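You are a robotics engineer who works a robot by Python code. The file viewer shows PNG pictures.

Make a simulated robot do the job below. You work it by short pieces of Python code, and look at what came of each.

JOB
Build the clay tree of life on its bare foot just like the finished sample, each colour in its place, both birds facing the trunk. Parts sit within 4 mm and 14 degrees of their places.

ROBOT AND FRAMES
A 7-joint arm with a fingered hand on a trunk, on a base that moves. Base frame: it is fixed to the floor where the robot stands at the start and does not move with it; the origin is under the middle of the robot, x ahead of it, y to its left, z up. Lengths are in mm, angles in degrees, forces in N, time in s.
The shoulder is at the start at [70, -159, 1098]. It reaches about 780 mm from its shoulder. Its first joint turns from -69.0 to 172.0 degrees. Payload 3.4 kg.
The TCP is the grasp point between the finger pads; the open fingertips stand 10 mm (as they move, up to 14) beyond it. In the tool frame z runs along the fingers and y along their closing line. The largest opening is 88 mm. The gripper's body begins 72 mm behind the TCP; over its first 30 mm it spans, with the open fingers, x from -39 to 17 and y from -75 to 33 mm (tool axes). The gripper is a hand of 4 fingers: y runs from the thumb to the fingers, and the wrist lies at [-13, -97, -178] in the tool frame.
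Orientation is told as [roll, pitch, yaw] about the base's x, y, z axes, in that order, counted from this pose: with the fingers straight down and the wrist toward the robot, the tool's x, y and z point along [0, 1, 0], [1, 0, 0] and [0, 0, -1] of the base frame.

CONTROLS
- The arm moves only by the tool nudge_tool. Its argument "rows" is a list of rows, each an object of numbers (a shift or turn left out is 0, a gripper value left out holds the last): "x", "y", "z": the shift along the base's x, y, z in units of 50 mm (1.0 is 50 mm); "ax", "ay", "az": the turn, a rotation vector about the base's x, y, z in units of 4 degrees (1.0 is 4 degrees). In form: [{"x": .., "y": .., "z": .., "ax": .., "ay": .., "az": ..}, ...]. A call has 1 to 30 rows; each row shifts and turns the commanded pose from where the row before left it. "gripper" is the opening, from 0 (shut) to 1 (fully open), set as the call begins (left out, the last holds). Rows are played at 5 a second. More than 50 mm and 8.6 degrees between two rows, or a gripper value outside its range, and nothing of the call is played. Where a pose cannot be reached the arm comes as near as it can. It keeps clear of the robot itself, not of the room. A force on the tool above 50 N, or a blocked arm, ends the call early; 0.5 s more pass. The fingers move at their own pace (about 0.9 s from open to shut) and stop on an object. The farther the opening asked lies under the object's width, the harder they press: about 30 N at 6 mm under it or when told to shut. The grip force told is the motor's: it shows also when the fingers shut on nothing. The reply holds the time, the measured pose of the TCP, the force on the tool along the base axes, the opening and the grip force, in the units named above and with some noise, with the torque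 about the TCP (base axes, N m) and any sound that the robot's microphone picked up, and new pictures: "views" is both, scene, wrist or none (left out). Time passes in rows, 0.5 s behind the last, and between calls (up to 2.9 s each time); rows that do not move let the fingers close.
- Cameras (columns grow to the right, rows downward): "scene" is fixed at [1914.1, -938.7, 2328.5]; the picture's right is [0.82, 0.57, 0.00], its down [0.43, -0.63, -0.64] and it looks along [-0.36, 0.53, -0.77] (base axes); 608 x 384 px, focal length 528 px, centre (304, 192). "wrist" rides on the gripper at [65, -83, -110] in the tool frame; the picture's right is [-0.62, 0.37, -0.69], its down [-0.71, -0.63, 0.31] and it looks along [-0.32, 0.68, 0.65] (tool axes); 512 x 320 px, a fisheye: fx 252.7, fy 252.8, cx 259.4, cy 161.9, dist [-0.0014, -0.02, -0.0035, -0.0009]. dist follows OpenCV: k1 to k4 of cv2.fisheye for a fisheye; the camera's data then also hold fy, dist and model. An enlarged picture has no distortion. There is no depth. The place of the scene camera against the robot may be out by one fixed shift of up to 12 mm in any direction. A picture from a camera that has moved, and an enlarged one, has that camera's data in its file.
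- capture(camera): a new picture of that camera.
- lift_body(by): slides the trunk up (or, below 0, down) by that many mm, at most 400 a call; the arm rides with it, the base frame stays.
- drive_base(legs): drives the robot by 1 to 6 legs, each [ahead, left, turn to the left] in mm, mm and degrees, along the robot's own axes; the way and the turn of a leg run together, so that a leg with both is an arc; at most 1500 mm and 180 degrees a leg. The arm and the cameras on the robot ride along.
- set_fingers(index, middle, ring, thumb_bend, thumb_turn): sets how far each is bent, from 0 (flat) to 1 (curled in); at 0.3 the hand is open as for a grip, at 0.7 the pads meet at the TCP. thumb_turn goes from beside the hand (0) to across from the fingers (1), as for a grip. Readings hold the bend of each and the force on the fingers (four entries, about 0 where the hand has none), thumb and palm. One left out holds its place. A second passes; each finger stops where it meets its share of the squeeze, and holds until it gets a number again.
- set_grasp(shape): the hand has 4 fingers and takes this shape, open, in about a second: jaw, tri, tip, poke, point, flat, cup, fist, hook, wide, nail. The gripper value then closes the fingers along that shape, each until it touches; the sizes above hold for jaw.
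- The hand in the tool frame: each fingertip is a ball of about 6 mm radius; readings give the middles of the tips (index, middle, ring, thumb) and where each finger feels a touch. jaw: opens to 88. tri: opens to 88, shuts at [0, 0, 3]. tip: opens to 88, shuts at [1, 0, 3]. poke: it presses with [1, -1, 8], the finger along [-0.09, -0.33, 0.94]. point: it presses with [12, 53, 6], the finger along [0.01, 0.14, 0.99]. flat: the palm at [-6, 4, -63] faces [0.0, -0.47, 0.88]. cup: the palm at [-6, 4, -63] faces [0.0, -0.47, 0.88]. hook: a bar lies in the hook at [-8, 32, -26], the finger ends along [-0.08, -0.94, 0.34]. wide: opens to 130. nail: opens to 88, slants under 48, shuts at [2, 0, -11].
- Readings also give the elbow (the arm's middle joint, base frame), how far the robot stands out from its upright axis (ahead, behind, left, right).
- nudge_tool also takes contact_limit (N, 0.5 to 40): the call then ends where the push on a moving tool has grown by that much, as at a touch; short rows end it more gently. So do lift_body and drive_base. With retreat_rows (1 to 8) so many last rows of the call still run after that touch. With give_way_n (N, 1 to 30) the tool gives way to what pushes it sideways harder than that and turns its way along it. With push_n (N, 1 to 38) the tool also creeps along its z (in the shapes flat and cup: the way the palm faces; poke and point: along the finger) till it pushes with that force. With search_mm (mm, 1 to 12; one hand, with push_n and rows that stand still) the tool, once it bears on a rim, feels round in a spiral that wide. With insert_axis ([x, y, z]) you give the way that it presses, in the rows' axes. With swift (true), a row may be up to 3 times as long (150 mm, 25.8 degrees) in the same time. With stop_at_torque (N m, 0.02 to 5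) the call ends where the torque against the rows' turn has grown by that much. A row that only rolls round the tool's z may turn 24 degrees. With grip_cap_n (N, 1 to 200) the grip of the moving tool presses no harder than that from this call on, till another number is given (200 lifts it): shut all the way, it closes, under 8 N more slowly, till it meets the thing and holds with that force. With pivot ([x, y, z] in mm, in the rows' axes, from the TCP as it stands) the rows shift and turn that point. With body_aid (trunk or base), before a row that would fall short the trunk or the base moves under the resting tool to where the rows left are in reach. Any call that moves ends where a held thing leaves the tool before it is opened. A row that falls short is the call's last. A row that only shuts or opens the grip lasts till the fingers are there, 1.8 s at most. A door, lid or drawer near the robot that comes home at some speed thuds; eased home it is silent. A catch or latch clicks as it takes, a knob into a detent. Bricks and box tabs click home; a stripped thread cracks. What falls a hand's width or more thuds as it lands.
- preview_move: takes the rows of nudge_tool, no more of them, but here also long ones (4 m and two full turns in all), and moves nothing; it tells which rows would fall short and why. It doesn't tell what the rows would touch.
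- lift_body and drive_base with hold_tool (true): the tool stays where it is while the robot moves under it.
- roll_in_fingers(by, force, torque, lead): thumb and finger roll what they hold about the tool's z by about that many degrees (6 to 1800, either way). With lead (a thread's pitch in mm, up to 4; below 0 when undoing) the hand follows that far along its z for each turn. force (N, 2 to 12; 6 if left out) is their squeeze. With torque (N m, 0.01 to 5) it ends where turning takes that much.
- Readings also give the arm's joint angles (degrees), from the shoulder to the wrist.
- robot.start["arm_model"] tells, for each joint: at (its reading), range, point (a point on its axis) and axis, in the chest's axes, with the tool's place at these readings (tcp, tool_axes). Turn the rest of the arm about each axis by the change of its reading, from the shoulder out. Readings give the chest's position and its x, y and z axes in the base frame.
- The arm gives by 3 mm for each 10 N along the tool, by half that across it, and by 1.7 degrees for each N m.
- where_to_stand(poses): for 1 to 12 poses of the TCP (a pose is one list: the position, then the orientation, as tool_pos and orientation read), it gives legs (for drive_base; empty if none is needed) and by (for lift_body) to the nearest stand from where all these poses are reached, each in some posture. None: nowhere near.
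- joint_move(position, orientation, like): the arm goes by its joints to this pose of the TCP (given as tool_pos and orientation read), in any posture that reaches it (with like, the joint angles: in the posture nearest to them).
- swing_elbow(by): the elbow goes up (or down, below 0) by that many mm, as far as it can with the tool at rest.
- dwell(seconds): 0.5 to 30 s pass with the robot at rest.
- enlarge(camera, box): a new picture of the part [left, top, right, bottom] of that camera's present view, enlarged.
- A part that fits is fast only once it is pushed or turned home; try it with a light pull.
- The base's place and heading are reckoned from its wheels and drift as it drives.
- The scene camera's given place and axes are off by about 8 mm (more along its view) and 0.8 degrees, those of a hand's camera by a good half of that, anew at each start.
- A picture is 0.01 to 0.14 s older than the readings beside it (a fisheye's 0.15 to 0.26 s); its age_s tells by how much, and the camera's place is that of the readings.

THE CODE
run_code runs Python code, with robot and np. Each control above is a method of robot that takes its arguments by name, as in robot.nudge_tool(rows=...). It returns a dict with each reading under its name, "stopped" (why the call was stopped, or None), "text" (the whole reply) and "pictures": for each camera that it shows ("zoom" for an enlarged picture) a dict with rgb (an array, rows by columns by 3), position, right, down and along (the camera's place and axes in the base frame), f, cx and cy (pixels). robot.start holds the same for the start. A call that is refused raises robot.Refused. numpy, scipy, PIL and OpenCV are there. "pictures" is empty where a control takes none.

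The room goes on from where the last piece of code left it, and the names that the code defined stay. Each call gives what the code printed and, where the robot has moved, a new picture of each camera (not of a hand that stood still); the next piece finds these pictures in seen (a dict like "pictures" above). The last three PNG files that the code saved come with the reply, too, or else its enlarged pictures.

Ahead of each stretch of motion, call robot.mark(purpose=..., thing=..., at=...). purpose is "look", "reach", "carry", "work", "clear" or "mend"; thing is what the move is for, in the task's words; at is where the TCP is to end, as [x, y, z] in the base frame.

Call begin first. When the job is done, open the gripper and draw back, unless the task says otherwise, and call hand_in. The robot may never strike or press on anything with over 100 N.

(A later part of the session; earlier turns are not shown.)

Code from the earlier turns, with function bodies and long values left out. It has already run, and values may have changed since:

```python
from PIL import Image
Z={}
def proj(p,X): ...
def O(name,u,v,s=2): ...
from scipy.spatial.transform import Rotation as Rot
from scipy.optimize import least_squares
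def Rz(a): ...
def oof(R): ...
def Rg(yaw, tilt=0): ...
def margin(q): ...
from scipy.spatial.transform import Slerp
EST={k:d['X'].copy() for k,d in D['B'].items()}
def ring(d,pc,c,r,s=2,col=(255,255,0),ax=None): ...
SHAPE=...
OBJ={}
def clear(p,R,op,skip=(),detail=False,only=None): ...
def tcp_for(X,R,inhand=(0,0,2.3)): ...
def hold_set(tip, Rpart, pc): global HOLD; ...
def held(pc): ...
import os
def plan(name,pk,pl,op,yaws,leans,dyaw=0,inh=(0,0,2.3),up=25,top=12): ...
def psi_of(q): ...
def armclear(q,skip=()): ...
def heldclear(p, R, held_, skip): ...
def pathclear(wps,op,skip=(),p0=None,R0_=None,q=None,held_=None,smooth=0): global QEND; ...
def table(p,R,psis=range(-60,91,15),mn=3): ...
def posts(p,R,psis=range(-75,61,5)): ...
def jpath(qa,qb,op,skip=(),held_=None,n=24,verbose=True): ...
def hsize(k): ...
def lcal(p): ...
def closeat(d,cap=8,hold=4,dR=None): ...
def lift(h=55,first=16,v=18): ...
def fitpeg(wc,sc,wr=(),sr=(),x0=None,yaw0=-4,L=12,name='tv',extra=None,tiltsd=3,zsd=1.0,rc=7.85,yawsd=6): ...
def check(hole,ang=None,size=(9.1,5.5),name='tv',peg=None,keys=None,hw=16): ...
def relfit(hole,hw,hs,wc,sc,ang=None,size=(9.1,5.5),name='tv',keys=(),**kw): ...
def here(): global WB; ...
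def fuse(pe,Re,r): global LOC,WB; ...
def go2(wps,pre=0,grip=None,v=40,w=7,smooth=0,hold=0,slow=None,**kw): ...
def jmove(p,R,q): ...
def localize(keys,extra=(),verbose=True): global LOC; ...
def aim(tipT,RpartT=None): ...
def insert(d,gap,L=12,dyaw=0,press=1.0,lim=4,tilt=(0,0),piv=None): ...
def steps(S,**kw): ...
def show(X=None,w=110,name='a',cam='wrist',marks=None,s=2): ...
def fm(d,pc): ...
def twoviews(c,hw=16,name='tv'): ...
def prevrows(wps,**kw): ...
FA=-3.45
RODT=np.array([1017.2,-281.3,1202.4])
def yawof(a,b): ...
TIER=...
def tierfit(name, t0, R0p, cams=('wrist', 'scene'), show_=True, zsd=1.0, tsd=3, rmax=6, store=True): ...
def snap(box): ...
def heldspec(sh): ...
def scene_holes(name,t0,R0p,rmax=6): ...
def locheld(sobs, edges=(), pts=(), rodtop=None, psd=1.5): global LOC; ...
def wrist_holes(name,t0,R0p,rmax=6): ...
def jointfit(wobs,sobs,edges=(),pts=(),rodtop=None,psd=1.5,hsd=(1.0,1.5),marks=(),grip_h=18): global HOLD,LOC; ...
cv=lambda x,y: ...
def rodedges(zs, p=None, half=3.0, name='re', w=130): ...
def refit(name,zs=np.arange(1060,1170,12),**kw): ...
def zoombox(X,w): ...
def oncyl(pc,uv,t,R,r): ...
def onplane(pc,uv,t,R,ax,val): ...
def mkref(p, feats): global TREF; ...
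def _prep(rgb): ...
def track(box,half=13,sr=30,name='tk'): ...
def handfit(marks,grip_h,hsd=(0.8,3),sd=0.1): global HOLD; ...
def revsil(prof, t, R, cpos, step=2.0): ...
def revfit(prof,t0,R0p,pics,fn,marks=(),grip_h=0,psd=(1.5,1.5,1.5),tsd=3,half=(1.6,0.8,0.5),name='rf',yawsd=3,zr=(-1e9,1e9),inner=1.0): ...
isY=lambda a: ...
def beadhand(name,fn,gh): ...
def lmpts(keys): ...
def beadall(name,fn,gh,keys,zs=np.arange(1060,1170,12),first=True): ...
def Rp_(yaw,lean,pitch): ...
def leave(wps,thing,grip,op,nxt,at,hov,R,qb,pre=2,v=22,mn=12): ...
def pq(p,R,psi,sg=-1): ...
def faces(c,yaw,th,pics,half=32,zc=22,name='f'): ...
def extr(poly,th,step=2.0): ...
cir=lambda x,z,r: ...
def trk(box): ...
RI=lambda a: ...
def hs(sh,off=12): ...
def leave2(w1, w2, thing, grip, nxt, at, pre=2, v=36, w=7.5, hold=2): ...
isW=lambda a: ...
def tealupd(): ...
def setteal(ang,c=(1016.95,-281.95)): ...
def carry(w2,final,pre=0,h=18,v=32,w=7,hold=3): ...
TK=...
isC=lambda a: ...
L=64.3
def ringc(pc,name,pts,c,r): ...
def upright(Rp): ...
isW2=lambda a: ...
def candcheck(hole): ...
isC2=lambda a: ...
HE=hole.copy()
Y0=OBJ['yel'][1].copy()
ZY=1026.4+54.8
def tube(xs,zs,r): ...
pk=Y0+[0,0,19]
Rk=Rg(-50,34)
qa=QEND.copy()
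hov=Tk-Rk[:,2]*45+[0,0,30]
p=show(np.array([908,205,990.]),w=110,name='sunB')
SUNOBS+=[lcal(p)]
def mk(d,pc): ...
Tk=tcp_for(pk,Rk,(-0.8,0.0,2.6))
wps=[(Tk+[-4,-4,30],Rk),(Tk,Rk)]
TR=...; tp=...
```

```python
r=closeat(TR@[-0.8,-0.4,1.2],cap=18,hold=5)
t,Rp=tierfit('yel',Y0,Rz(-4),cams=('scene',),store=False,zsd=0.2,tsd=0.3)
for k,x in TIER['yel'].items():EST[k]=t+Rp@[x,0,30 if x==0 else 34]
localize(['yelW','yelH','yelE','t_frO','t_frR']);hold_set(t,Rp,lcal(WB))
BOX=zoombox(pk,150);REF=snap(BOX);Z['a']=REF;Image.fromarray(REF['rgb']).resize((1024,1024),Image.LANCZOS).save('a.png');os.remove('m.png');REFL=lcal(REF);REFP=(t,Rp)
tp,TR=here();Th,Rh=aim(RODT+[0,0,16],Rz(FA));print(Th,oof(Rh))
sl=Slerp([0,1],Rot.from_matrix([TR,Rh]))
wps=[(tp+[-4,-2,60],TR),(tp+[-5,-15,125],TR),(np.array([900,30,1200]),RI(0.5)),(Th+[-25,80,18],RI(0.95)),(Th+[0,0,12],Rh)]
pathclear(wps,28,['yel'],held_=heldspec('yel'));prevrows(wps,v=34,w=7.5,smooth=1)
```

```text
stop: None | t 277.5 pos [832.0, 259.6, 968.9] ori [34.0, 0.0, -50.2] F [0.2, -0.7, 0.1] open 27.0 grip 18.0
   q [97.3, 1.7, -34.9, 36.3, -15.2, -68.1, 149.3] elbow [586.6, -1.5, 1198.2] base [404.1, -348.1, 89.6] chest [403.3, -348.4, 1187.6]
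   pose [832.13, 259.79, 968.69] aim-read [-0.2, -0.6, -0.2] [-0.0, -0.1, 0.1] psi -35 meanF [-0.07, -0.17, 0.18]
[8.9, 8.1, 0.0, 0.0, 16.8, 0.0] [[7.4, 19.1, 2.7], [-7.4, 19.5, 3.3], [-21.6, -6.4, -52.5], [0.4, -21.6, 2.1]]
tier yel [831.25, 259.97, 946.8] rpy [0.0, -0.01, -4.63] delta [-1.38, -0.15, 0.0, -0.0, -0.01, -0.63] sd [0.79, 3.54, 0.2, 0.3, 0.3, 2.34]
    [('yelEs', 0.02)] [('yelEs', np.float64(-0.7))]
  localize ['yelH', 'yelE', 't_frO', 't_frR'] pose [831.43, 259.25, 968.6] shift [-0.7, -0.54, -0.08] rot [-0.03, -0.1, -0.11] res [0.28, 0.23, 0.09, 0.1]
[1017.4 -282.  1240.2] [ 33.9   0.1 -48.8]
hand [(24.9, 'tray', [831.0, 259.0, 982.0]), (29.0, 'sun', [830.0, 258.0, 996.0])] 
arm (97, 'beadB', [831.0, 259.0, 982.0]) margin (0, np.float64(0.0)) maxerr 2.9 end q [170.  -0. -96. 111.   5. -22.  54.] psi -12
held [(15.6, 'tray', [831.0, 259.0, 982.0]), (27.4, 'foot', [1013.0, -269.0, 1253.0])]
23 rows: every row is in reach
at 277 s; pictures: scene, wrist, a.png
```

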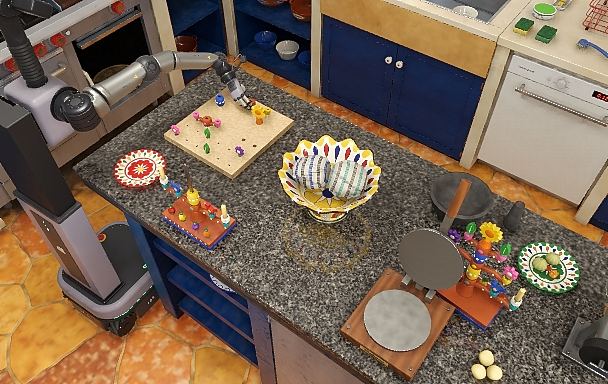

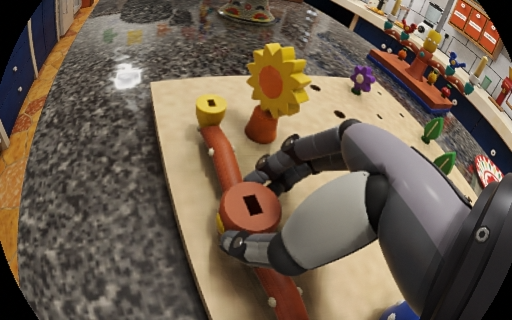

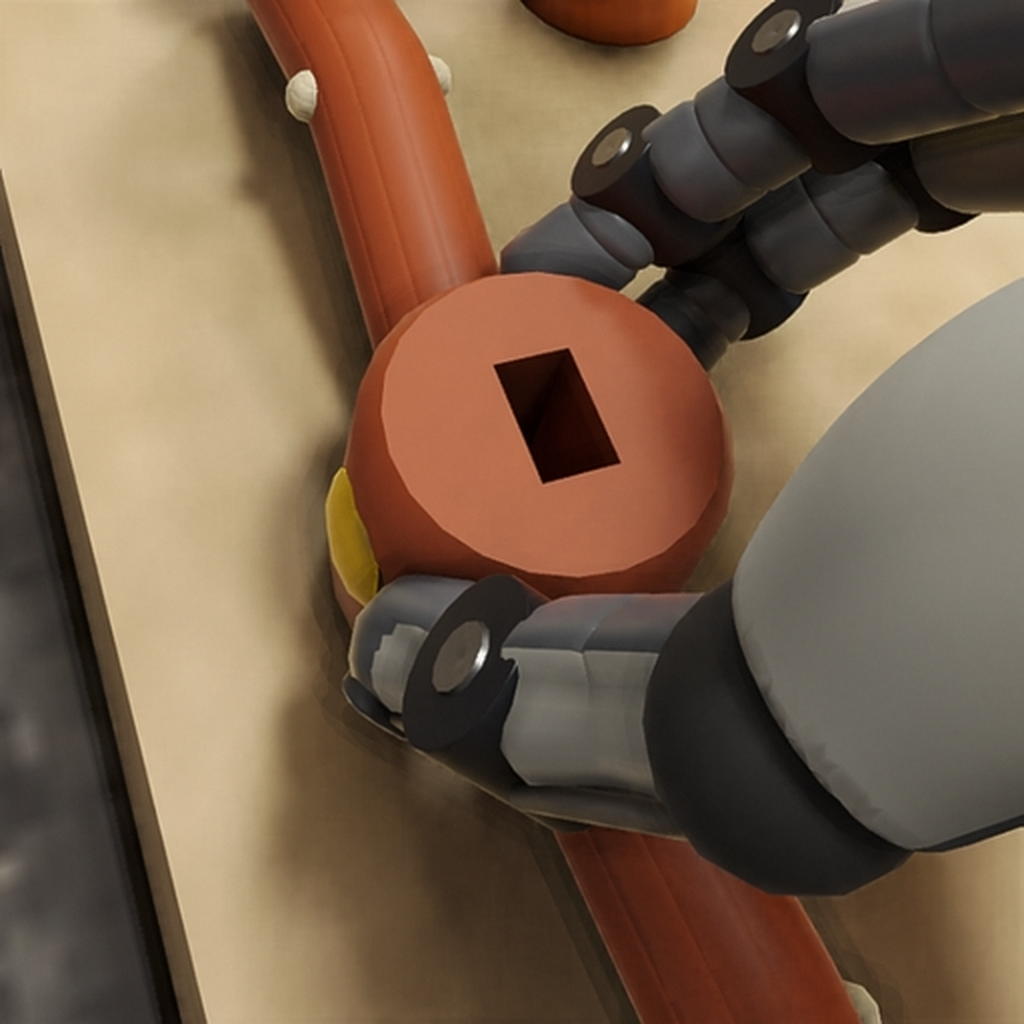

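```python
t,Rp=REFP;F=[]
for i,c in enumerate([(494,365),(570,349),(621,463),(543,484)]):F.append(('c%d'%i,O('a',*c)[1:],onplane(REFL,O('a',*c)[1:],t,Rp,2,30)))
for i,c in enumerate([(343,470),(378,570)]):F.append(('d%d'%i,O('a',*c)[1:],oncyl(REFL,O('a',*c)[1:],t,Rp,18.3)))
F.append(('w',O('a',302,95)[1:],onplane(REFL,O('a',302,95)[1:],t,Rp,1,8.5)))
for f in F:print(f[0],f[2].round(1))
mkref(REF,F)
if prevrows(wps+[(Th+[0,0,-137],Rh)],v=34,w=7.5,smooth=1):
    robot.mark(purpose='carry',thing='yellow tier',at=(Th+[0,0,-137]).round(1).tolist())
    r=carry(wps,(Th,Rh),pre=0,h=18,v=35)
    mm=track(BOX)
    t0,R0p=held(lcal(WB));wo=wrist_holes('yel',t0,R0p);so=scene_holes('yel',t0,R0p);e=rodedges(np.arange(1095,1170,10))
    t0,R0p=jointfit(wo,so,e,marks=[m for m in mm if m[0][0]!='c'],hsd=(1.0,2.0),grip_h=19)
    def mk(d,pc): ring(d,pc,t0,16,ax=R0p[:,2]);ring(d,pc,t0+R0p[:,2]*30,16,col=(0,255,255),ax=R0p[:,2])
    show(RODT+[0,0,20],w=70,name='b',cam='scene',marks=mk)
```

```text
c0 [ 6.4  4.1 30. ]
c1 [ 6.2 -3.7 30. ]
c2 [-6.3 -3.5 30. ]
c3 [-6.3  4.2 30. ]
d0 [ 6.  17.3 17.8]
d1 [-5.2 17.6 19. ]
w [51.6  8.5 19.7]
27 rows: every row is in reach
stop: None | t 283.9 pos [1018.5, -282.5, 1240.8] ori [33.9, 0.0, -49.1] F [-0.7, 0.2, -0.6] open 26.5 grip 18.1
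   q [168.6, 0.3, -96.4, 113.1, 10.1, -19.8, 50.7] elbow [594.6, -230.3, 1462.1] base [404.1, -348.1, 89.5] chest [404.3, -350.1, 1187.5]
   pose [1017.66, -281.89, 1240.37] aim-read [-0.6, -0.3, -0.4] [0.1, 0.0, 0.3] psi -13 meanF [0.12, 0.17, -1.35]
[[8.4, 19.4, 2.7], [-7.8, 18.8, 3.2], [-22.3, -3.8, -55.7], [0.4, -21.6, 2.1]] [7.9, 7.6, 0.0, 0.0, 16.1, 0.0]
  track [('c0', 2.2, -2.3, 1.0), ('c1', 1.7, -1.5, 0.99), ('c2', 1.8, -0.4, 0.99), ('c3', 2.5, -1.0, 1.0), ('d0', 'lost', 0.65), ('d1', 1.3, -1.4, 0.91), ('w', -1.7, -8.7, 0.89)]
  rod edges 2.65 [(-1, 1095, 2.45), (-1, 1105, 2.5), (-1, 1115, 2.55), (-1, 1125, 2.55), (-1, 1135, 2.65), (-1, 1145, 2.7), (-1, 1155, 2.7), (-1, 1165, 2.35), (1, 1095, 2.5), (1, 1105, 2.55), (1, 1115, 2.65), (1, 1125, 2.65), (1, 1135, 2.8), (1, 1145, 2.75), (1, 1155, 2.75), (1, 1165, 2.75)]
  joint ['yelH', 'yelHe', 'yelHe', 'yelE'] ['yelH', 'yelE'] shift [2.08, 2.25, 0.08] rot [0.0, 0.13, -0.17] in hand [0.56, -0.04, 0.0, 0.84, -2.35, 0.31] 
  res [0.4, 0.3, -0.0, 0.5, 0.9, -0.2, 0.3, -0.5, 0.1, -1.4, -0.4, -0.4, -2.0, -1.3, 0.1, 1.6, 0.8, 0.4, -0.8, -0.7, 0.2, 0.0, -0.3, -0.2, 0.3, 0.2, 0.1, 0.2, -0.2, 0.1, 0.5, -0.0]
  part [1020.88, -278.88, 1218.66] [0.54, -2.31, -3.34] rodtop-part [-3.68, -2.42, -16.26]
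at 284 s; pictures: scene, wrist, tk.png, re.png, b.png
```

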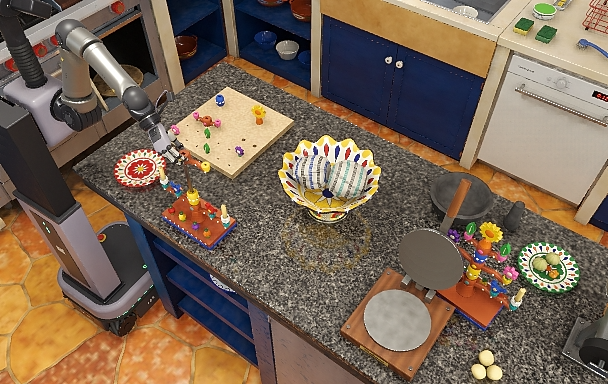

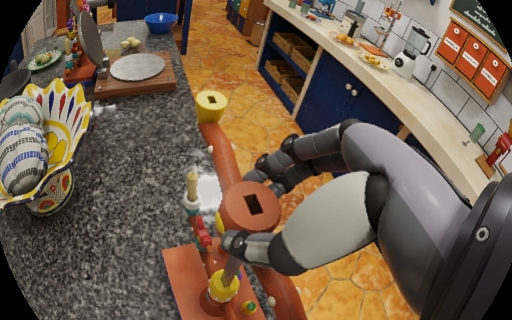

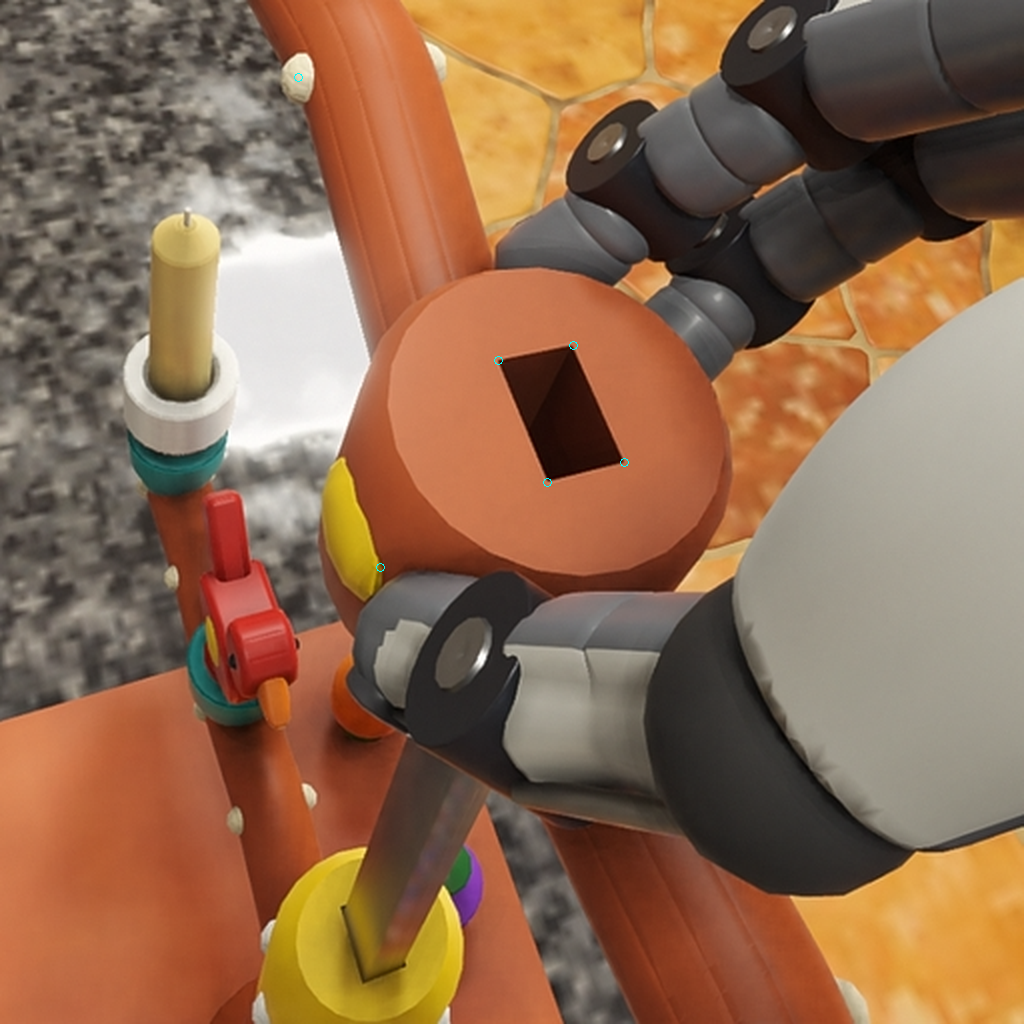

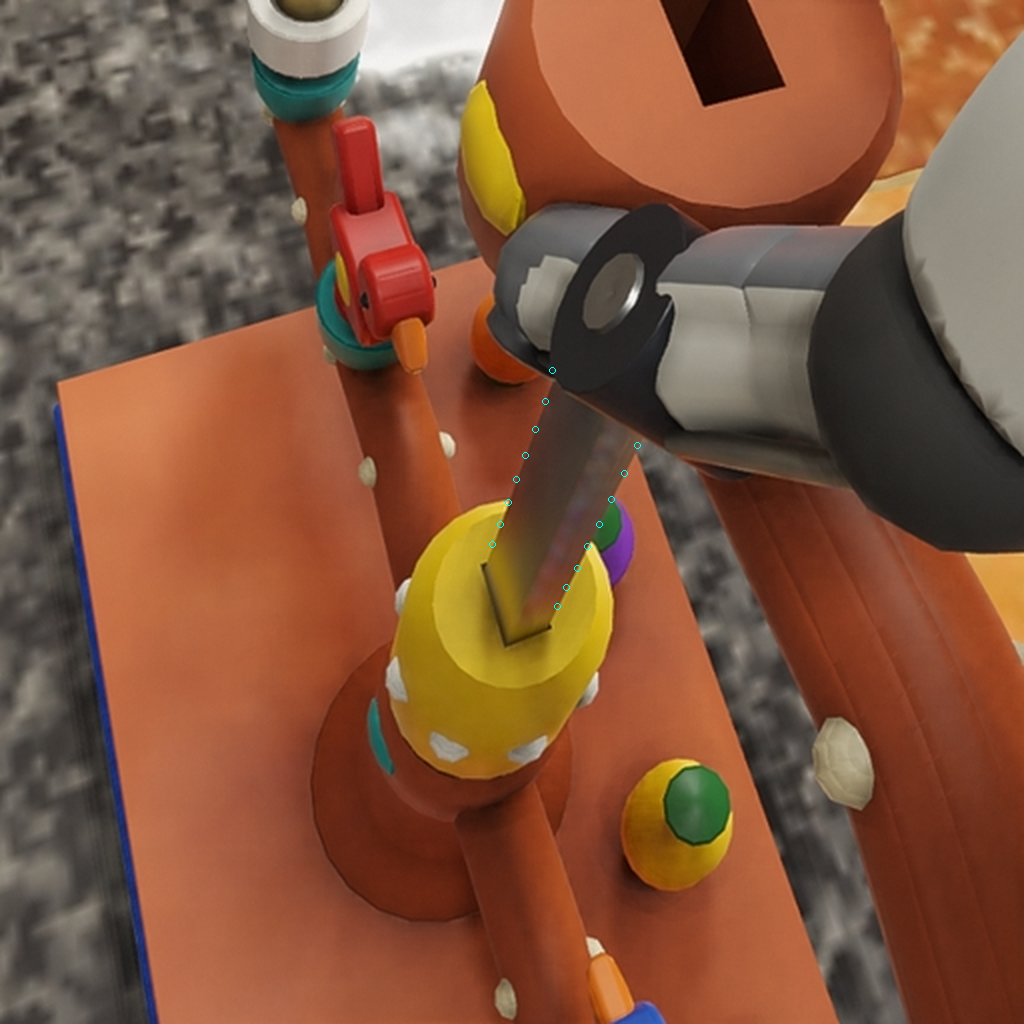

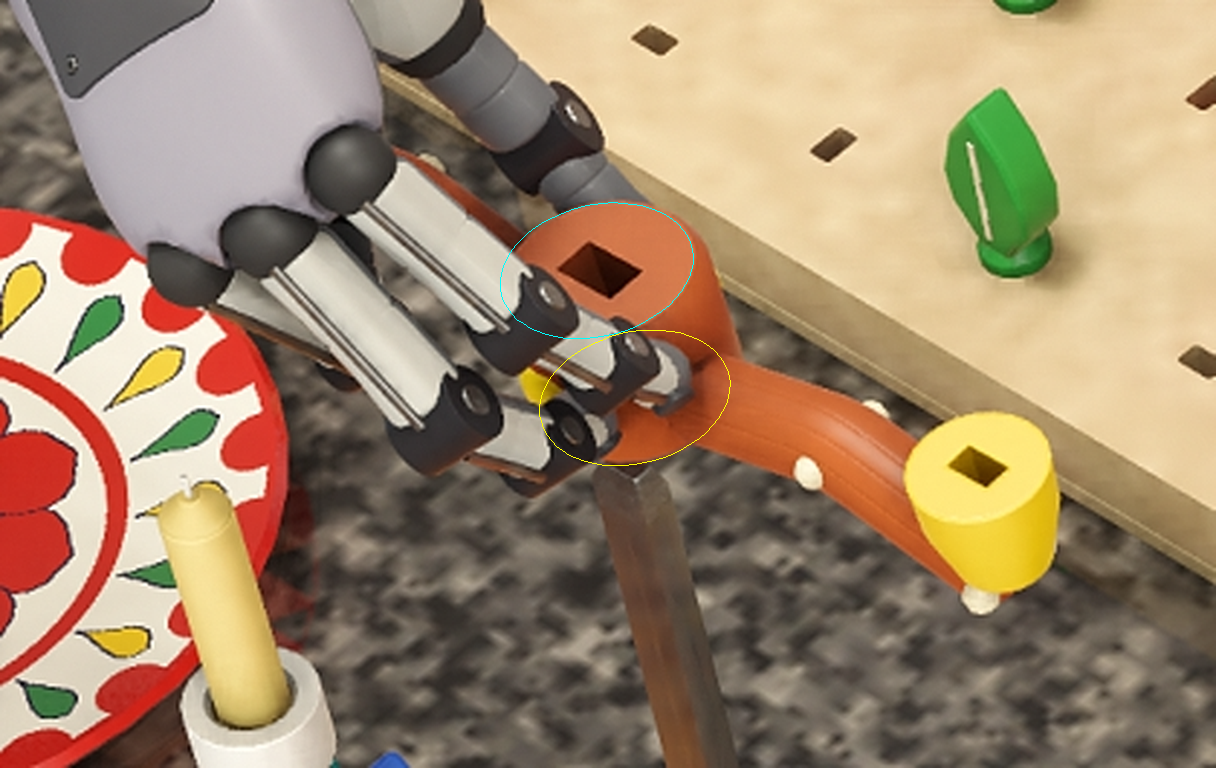

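```python
def tiercheck(name,zs,gh,pts=()):
    mm=track(BOX);os.remove('tk.png');t0,R0p=held(lcal(WB));wo=wrist_holes(name,t0,R0p);so=scene_holes(name,t0,R0p);e=rodedges(zs);os.remove('re.png')
    t0,R0p=jointfit(wo,so,e,pts=pts,marks=[m for m in mm if m[0][0]!='c'],hsd=(0.7,1.2),grip_h=gh)
    def mk(d,pc):
        ring(d,pc,t0,16,ax=R0p[:,2]);ring(d,pc,t0+R0p[:,2]*30,16,col=(0,255,255),ax=R0p[:,2])
        for sx,sy in[(-1,-1),(1,1)]:
            a=(proj(pc,RODT+[0,0,-6]+Rz(FA)@[sx*5.8,sy*3.25,0])+.5)*2-.5;b=(proj(pc,RODT+[0,0,-60]+Rz(FA)@[sx*5.8,sy*3.25,0])+.5)*2-.5;d.line([tuple(a),tuple(b)],fill=(0,255,0))
    show(RODT+[0,0,10],w=55,name='b',cam='scene',marks=mk);return t0,R0p
T,R=aim(RODT+[0,0,3.5],Rz(FA))
if prevrows([(T,R),(T+[0,0,-125],R)],v=8):
    r=go2([(T,R)],v=8,hold=3)
    t0,R0p=tiercheck('yel',np.arange(1095,1150,8),19)
```

```text
19 rows: every row is in reach
stop: None | t 285.2 pos [1015.4, -283.1, 1226.3] ori [32.0, 1.2, -49.0] F [1.0, -0.4, -1.7] open 25.9 grip 18.9
   q [167.1, 1.3, -97.4, 113.5, 14.7, -21.1, 46.2] elbow [598.2, -218.3, 1458.3] base [404.1, -348.1, 89.6] chest [404.5, -348.9, 1187.6]
   pose [1016.05, -282.24, 1227.01] aim-read [2.0, 0.7, 1.6] [-0.3, 0.1, -0.1] psi -15 meanF [-0.04, -0.09, -1.21]
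  track [('c0', 2.2, -2.3, 1.0), ('c1', 1.9, -1.5, 0.99), ('c2', 1.8, -0.3, 0.99), ('c3', 2.5, -0.9, 0.99), ('d0', 'lost', 0.68), ('d1', 1.2, -1.4, 0.9), ('w', -1.7, -8.3, 0.86)]
  rod edges 0.5 [(-1, 1095, 0.45), (-1, 1103, 0.5), (-1, 1111, 0.55), (-1, 1119, 0.6), (-1, 1127, 0.6), (-1, 1135, 0.6), (-1, 1143, 0.6), (1, 1095, 0.4), (1, 1103, 0.4), (1, 1111, 0.4), (1, 1119, 0.45), (1, 1127, 0.45), (1, 1143, 0.55)]
  joint ['yelH', 'yelHe', 'yelHe', 'yelE'] ['yelH', 'yelE'] shift [-0.14, 1.11, 0.41] rot [0.03, 0.06, -0.08] in hand [0.0, -0.04, -0.12, 0.23, -0.1, 0.06] 
  res [0.4, 0.3, -0.0, 0.3, 0.4, -0.1, 0.5, 0.3, -0.0, -1.3, -0.3, -0.3, -1.7, -1.1, 0.1, 1.5, 0.3, 0.3, -0.6, -0.3, 0.3, 0.3, -0.2, -0.3, 0.3, 0.0, -0.1, 0.0, 0.0, -0.1, 0.0]
  part [1016.19, -280.39, 1205.5] [0.49, -0.09, -3.25] rodtop-part [1.01, -0.91, -3.1]
at 285 s; pictures: scene, wrist, b.png
```

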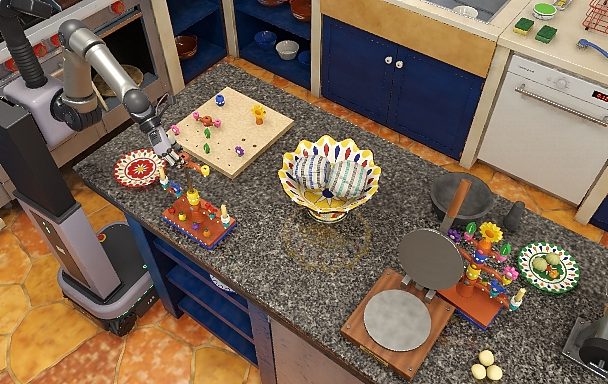

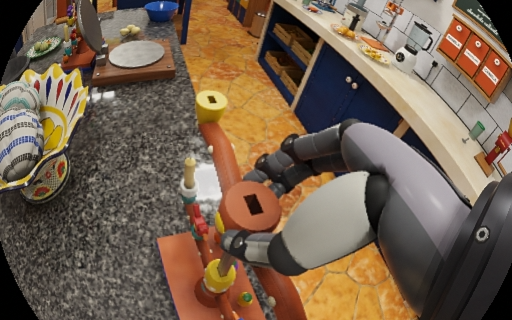

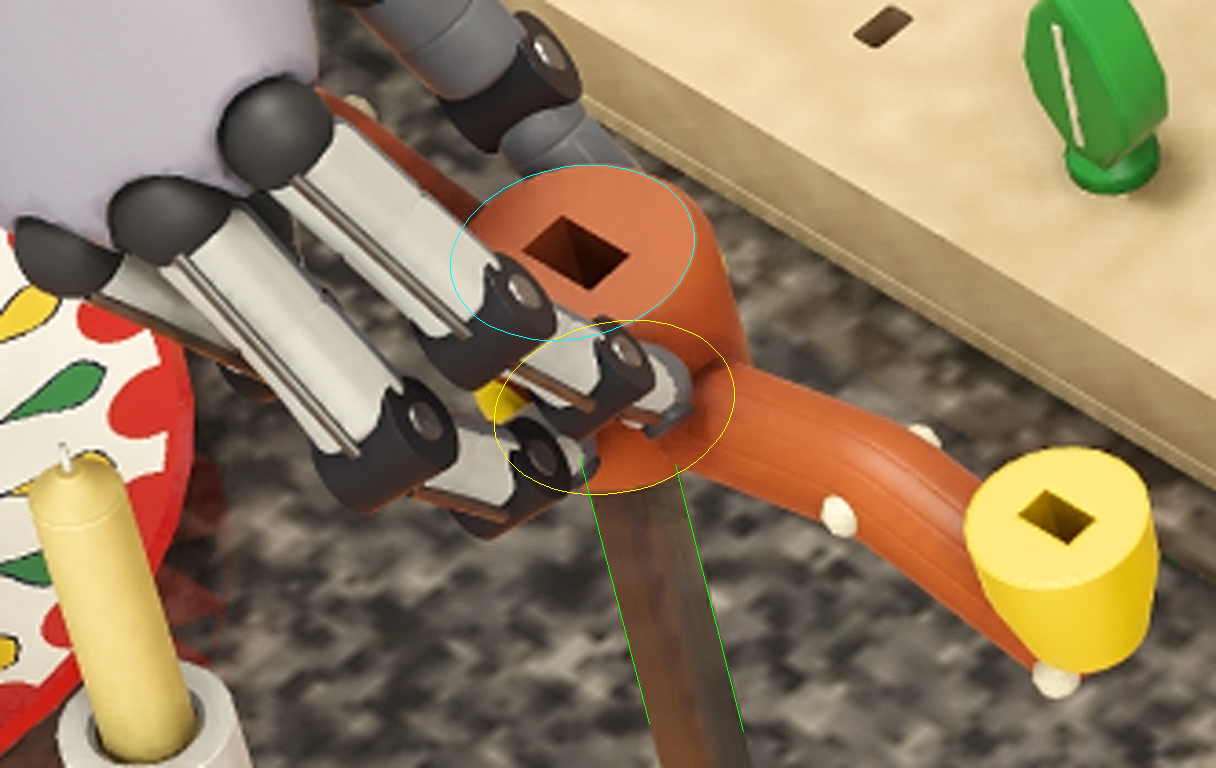

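```python
r=insert((0.8,-0.9),3.1,L=34,press=0,lim=4)
tp,TR=here();t,Rp=held(lcal(WB));print(t,clear(tp+[0,0,ZY-t[2]],TR,44,['yel'],detail=True),heldclear(tp+[0,0,ZY-t[2]],TR,heldspec('yelBr'),['yel','foot','beadY']))
show(RODT+[0,0,-10],w=55,name='b',cam='scene')
```

```text
stop: None | t 289.2 pos [1016.0, -285.6, 1187.7] ori [32.1, 1.3, -49.1] F [-0.3, -0.2, -0.8] open 25.8 grip 17.9
   q [167.4, 4.5, -96.1, 117.7, 18.7, -13.7, 42.7] elbow [612.4, -224.7, 1459.5] base [404.1, -348.1, 89.6] chest [404.4, -349.1, 1187.8]
   pose [1016.23, -283.12, 1189.36] aim-read [1.1, 2.4, 2.2] [-0.1, 0.1, 0.1] psi -14 meanF [0.08, -1.09, -0.1]
   moved [0.3, -2.0, -38.1] of [0.8, -0.9, -37.1]
[1016.5 -282.3 1167.4] {'foot': np.float64(14.4), 'beadY': np.float64(15.2), 'birdR': np.float64(46.7), 'birdB': np.float64(48.7)} (np.float64(19.60979095626588), 'birdR')
at 289 s; pictures: scene, wrist, b.png
```

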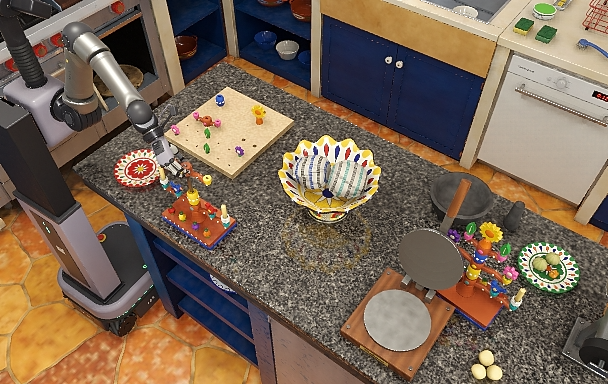

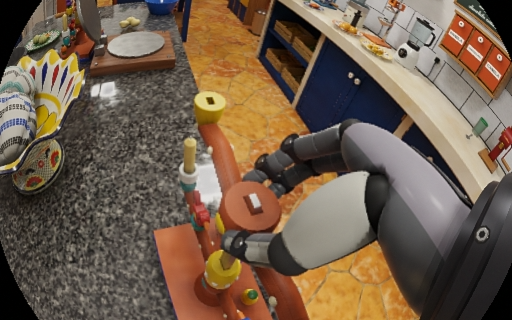

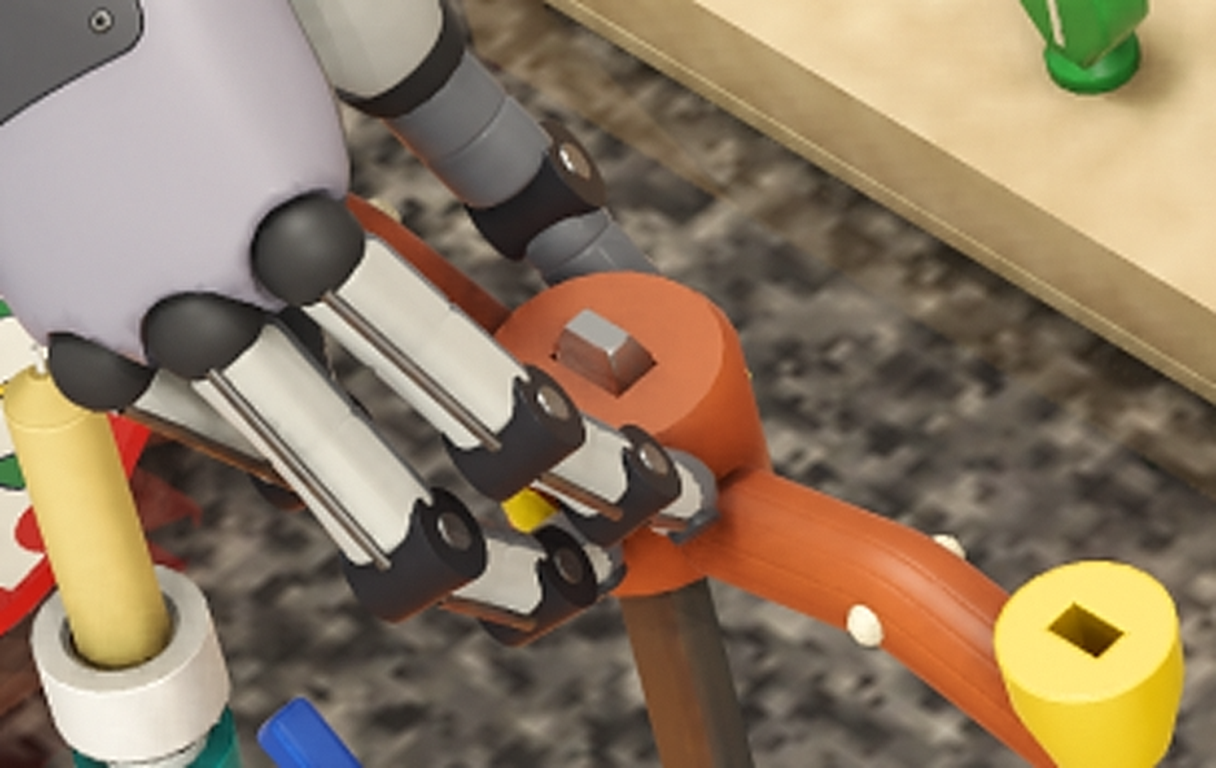

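```python
tp,TR=here();dz=ZY-1167.0
pathclear([(tp+[0,-0.9,dz],TR)],26,['yel'])
if prevrows([(tp+[0,-0.9,dz],TR)],v=5):
    r=go2([(tp+[0.1,-0.5,-4],TR),(tp+[0.1,-0.9,dz+4],TR)],v=10,slow=([(tp+[0.1,-0.9,dz-1.0],TR)],1.8),contact_limit=4,hold=2)
    show(np.array([1017,-282,1090.]),w=90,name='b',cam='scene')
```

```text
hand [(4.7, 'foot', [1016.0, -284.0, 1104.0]), (4.8, 'foot', [1016.0, -284.0, 1116.0])] 
arm (88, 'cand1', [1016.0, -284.0, 1104.0]) margin (0, np.float64(0.0)) maxerr 5.1 end q [170.  15. -92. 124.  19.   4.  42.] psi -11
19 rows: every row is in reach
stop: None | t 293.6 pos [1015.9, -286.4, 1103.5] ori [32.0, 1.2, -49.0] F [0.1, -1.7, -0.7] open 25.0 grip 17.5
   q [169.3, 14.6, -92.2, 124.3, -4.0, 3.9, 66.5] elbow [663.3, -232.1, 1448.2] base [404.1, -348.1, 89.5] chest [404.0, -350.9, 1186.9]
   pose [1016.04, -284.57, 1102.81] aim-read [0.6, 1.2, -0.5] [0.0, 0.1, 0.0] psi -11 meanF [-0.76, -1.92, -0.26]
at 294 s; pictures: scene, wrist, b.png
```

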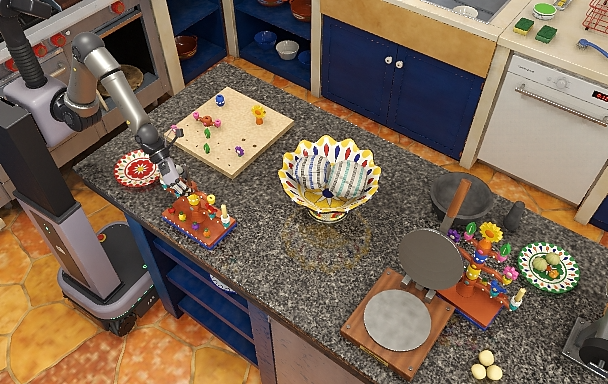

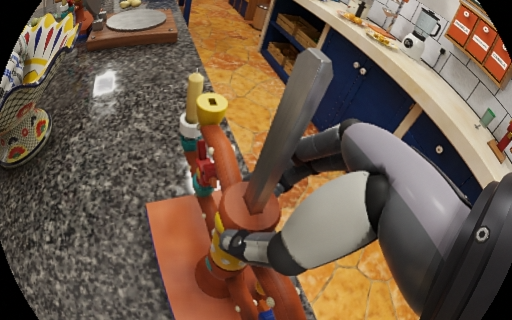

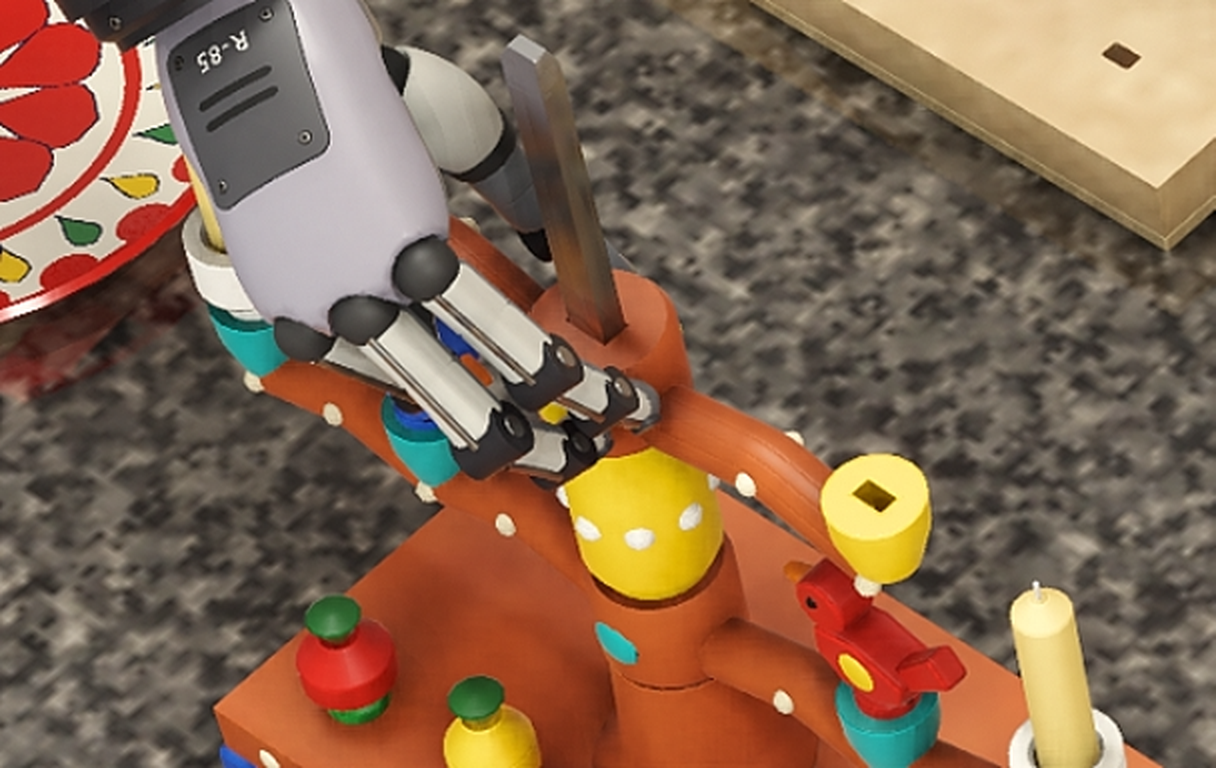

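```python
YB=np.array([1017.0,-281.7,ZY])
for k,loc,(o,d) in scene_holes('yel',YB,Rz(FA)):
    s=least_squares(lambda x:np.cross(YB+[0,0,x[0]]+Rz(x[1])@loc-o,d),[0,FA]);print(k,s.x.round(2))
OBJ['yel']=('yel',YB,FA)
for k,x in TIER['yel'].items():EST[k]=YB+Rz(FA)@[x*87.8/88,0,30 if x==0 else 34]
B0=OBJ['beadB'][1].copy();ZB=ZY+30
SHAPE['beadB']=np.array([(r_*np.cos(a),r_*np.sin(a),z) for z,r_ in[(0,13),(4,15)]+[(z,17) for z in range(8,35,3)]+[(38,15),(42,13),(42,7)] for a in np.arange(24)*np.pi/12])
pk=B0+[0,0,22];pl=np.array([1017.05,-281.6,ZB+22])
plan('beadB',pk,pl,46,range(-90,-19,10),(15,20,25),dyaw=1.5,up=95,top=14)
```

```text
yelE [-2.2 -4.2]
beadB [12.5, -50, 25, 52.2, 'pink', 13.3, 'foot', 34, 31]
beadB [11.4, -40, 25, 52.7, 'pink', 14.0, 'foot', 35, 28]
beadB [11.4, -60, 25, 53.9, 'pink', 12.7, 'foot', 29, 34]
beadB [10.3, -30, 25, 55.3, 'pink', 14.9, 'foot', 41, 26]
beadB [9.9, -30, 20, 57.9, 'pink', 9.9, 'foot', 40, 27]
beadB [9.6, -20, 25, 53.4, 'pink', 15.1, 'foot', 45, 24]
beadB [9.4, -20, 20, 56.8, 'pink', 9.4, 'foot', 45, 25]
beadB [9.0, -40, 20, 54.8, 'pink', 9.0, 'foot', 35, 29]
beadB [8.2, -50, 20, 53.9, 'pink', 8.2, 'foot', 34, 32]
beadB [8.0, -70, 25, 57.8, 'pink', 12.3, 'foot', 20, 34]
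beadB [7.6, -60, 20, 54.9, 'pink', 7.6, 'foot', 27, 35]
beadB [7.2, -70, 20, 58.0, 'pink', 7.2, 'foot', 18, 36]
beadB [5.0, -30, 15, 60.5, 'pink', 5.0, 'foot', 38, 28]
beadB [4.9, -40, 15, 57.0, 'pink', 4.9, 'foot', 35, 31]
at 294 s; pictures: 1666_zoom.png, 1667_zoom.png, 1668_zoom.png
```

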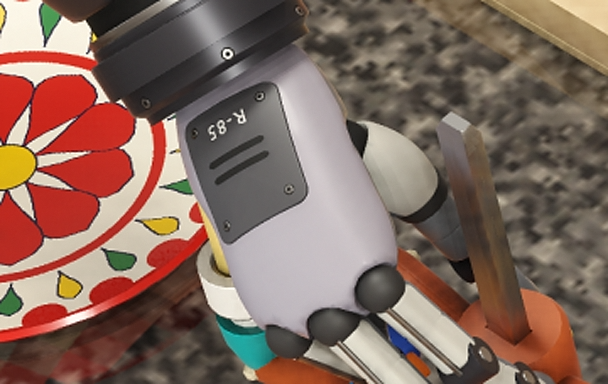

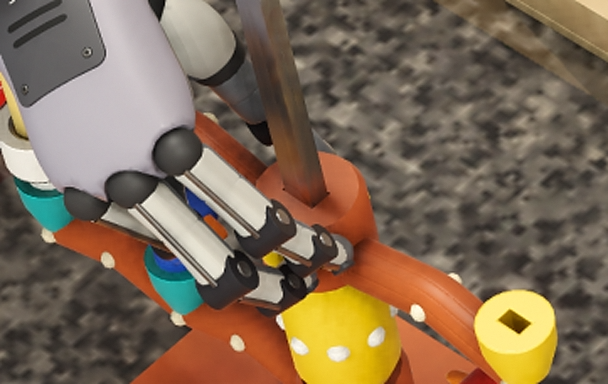

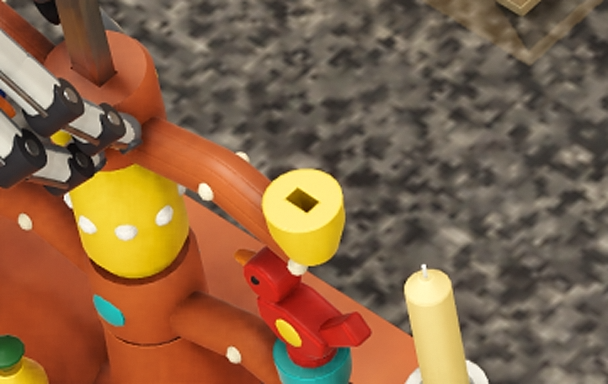

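```python
tp,TR=here();z=TR[:,2]
Rk=Rg(-60,25);Tk=tcp_for(pk,Rk,(-0.8,-0.3,2.6));hov=Tk-Rk[:,2]*45+[0,0,22]
wps=[(tp+[-4,-2,30],TR),(tp+[-22,-2,95],TR),(tp+[-45,25,128],TR)]
pathclear(wps,46,[]);qa=QEND.copy();prevrows(wps,v=24,smooth=1)
for psi in(-30,-20,-10):
    q=pq(hov,Rk,psi);print(q.round(),margin(q).round());jpath(qa,q,46)
table(Tk,Rk,range(-45,16,15))
```

```text
hand [(5.5, 'foot', [984.0, -274.0, 1213.0]), (6.3, 'yel', [1014.0, -285.0, 1116.0])] 
arm (100, 'cand1', [1014.0, -285.0, 1116.0]) margin (0, np.float64(0.0)) maxerr 5.9 end q [166.  -8. -94. 122.   8. -22.  55.] psi -16
8 rows: would fall short: row 5, 6, 7, 8 (row 5: joint 7 at its end (1 is at the shoulder); short by 11.0 mm and 0.0 degrees; another posture of the arm reaches the last pose; with body_aid the robot looks for a place from which the rows are in reach)
[119. -14. -27.  64.  -9. -79. 155.] 9.0
joint path: hand (25.2, 'foot', [971.0, -260.0, 1231.0]) arm (192, 'beadB') held None dev 137 zmin 1034 zmax 1254 max tilt 32 dq [-47.  -7.  67. -58. -17. -57. 100.]
[121.  -9. -18.  64. -19. -80. 160.] 12.0
joint path: hand (25.2, 'foot', [971.0, -260.0, 1231.0]) arm (192, 'beadB') held None dev 125 zmin 1034 zmax 1243 max tilt 32 dq [-45.  -2.  76. -58. -27. -59. 105.]
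[122.  -4.  -9.  64. -28. -82. 164.] 8.0
joint path: hand (25.2, 'foot', [971.0, -260.0, 1231.0]) arm (190, 'beadB') held None dev 114 zmin 1034 zmax 1236 max tilt 32 dq [-44.   4.  85. -58. -36. -61. 109.]
-45 [([105, -17, -42, 57, 6, -76, 150], 5)]
-30 [([109, -11, -28, 57, -9, -76, 157], 11)]
-15 [([112, -4, -14, 57, 156, 78, -16], 8), ([112, -4, -14, 57, -24, -78, 164], 8)]
0 [([113, 3, -1, 57, 142, 81, -10], 22)]
15 [([112, 10, 12, 57, 128, 86, -5], 28)]
at 294 s; pictures: scene, wrist
```

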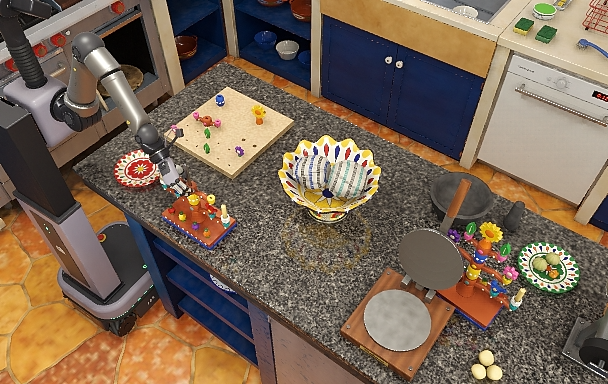

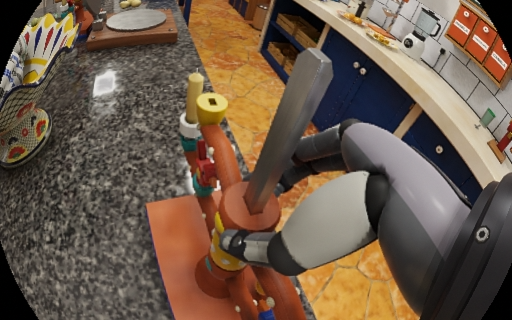

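```python
for nm,w in dict(up=[(tp+[0,0,125],TR)],upN=[(tp+[0,4,40],TR),(tp+[-6,6,125],TR)],upW=[(tp+[-2,2,40],TR),(tp+[-12,4,125],TR)],
    unlean=[(tp+[0,0,30],Rz(-3)@TR),(tp+[-5,0,125],Rg(-58,28))],back=[(tp-z*60,TR),(tp-z*60+[0,0,70],TR)]).items():
    print(nm,end=' ');prevrows(w,v=16)
Rk=Rg(-48,25);Tk=tcp_for(pk,Rk,(-0.8,-0.3,2.6));table(Tk,Rk,range(-45,16,15))
```

```text
up 9 rows: every row is in reach
upN 9 rows: every row is in reach
upW 9 rows: every row is in reach
unlean 9 rows: every row is in reach
back 10 rows: every row is in reach
-45 []
-30 [([114, -14, -26, 69, -13, -63, 151], 8)]
-15 [([117, -6, -13, 69, 150, 66, -20], 13), ([117, -6, -13, 69, -30, -66, 160], 12)]
0 [([118, 2, -1, 69, 135, 71, -13], 25), ([118, 2, -1, 69, -45, -71, 167], 4)]
15 [([118, 11, 11, 69, 121, 77, -8], 33)]
at 294 s; pictures: scene, wrist
```

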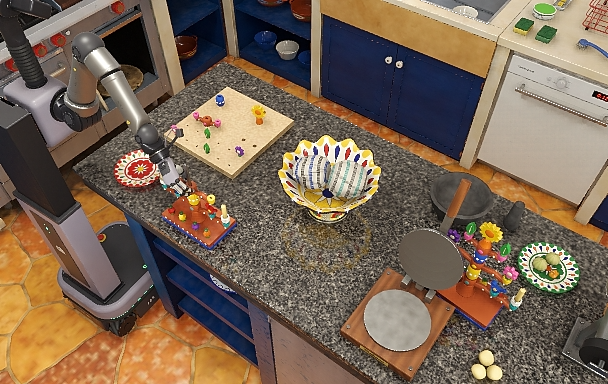

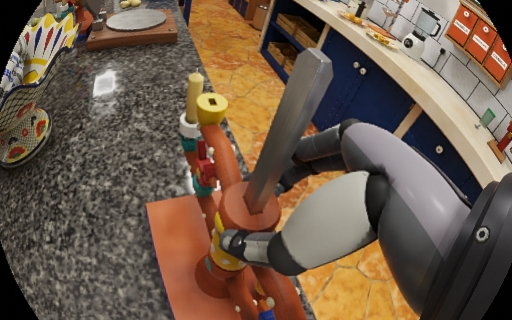

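```python
Rk=Rg(-61,24);Tk=tcp_for(pk,Rk,(-0.8,-0.3,2.6));hov=Tk-Rk[:,2]*45+[0,0,22]
wps=[(tp+[-2,2,40],TR),(tp+[-12,6,128],TR)]
pathclear(wps,46,[])
if prevrows(wps,v=20,smooth=1):
    r=leave(wps,'yellow tier',46/88,46,'blue bead',Tk,hov,Rk,pq(hov,Rk,-23),v=20,mn=12)
    localize(TK+['beadB'])
    show(pk,w=110,name='a');show(np.array([1017,-282,1090.]),w=120,name='b',cam='scene')
```

```text
hand [(6.4, 'yel', [1015.0, -284.0, 1116.0]), (7.9, 'foot', [1007.0, -280.0, 1205.0])] 
arm (100, 'cand1', [1015.0, -284.0, 1116.0]) margin (0, np.float64(0.0)) maxerr 3.4 end q [170.  -1. -95. 115.   4. -21.  56.] psi -12
8 rows: every row is in reach
stop: None | t 297.2 pos [1003.3, -278.5, 1230.2] ori [32.0, 1.3, -49.0] F [0.3, -0.2, 0.5] open 46.8 grip 0.0
   q [166.0, -1.0, -97.5, 115.3, 16.1, -21.9, 45.5] elbow [587.6, -217.4, 1460.0] base [404.1, -348.1, 89.6] chest [403.5, -348.8, 1188.2]
   pose [1003.55, -278.54, 1230.7] aim-read [1.1, -0.1, 0.2] [-0.1, -0.0, -0.0] psi -16 meanF None
joint path: hand (22.0, 'foot', [1002.0, -278.0, 1233.0]) arm (182, 'foot') held None dev 137 zmin 1035 zmax 1249 max tilt 32 dq [-46.  -9.  77. -54. -31. -60. 112.]
stop: None | t 300.4 pos [702.1, 195.3, 1035.4] ori [23.7, 0.0, -61.0] F [-1.0, 0.0, -0.5] open 46.7 grip 0.0
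   q [119.4, -11.2, -22.3, 61.7, -13.2, -81.4, 156.3] elbow [519.6, -26.7, 1304.1] base [404.1, -348.1, 89.6] chest [402.6, -347.8, 1188.3]
   pose [702.17, 196.22, 1034.97] aim-read [-0.1, -0.8, -0.8] [0.1, -0.3, -0.1] psi -25 meanF None
  localize ['t_frR', 't_frO', 't_birdB', 't_birdR', 'pinkE', 't_cup2', 'beadB'] pose [701.3, 197.33, 1034.82] shift [-0.88, 1.11, -0.14] rot [-0.03, -0.04, 0.1] res [0.12, 0.11, 0.22, 0.17, 0.01, 0.14, 0.03]
at 300 s; pictures: scene, wrist, a.png, b.png
```

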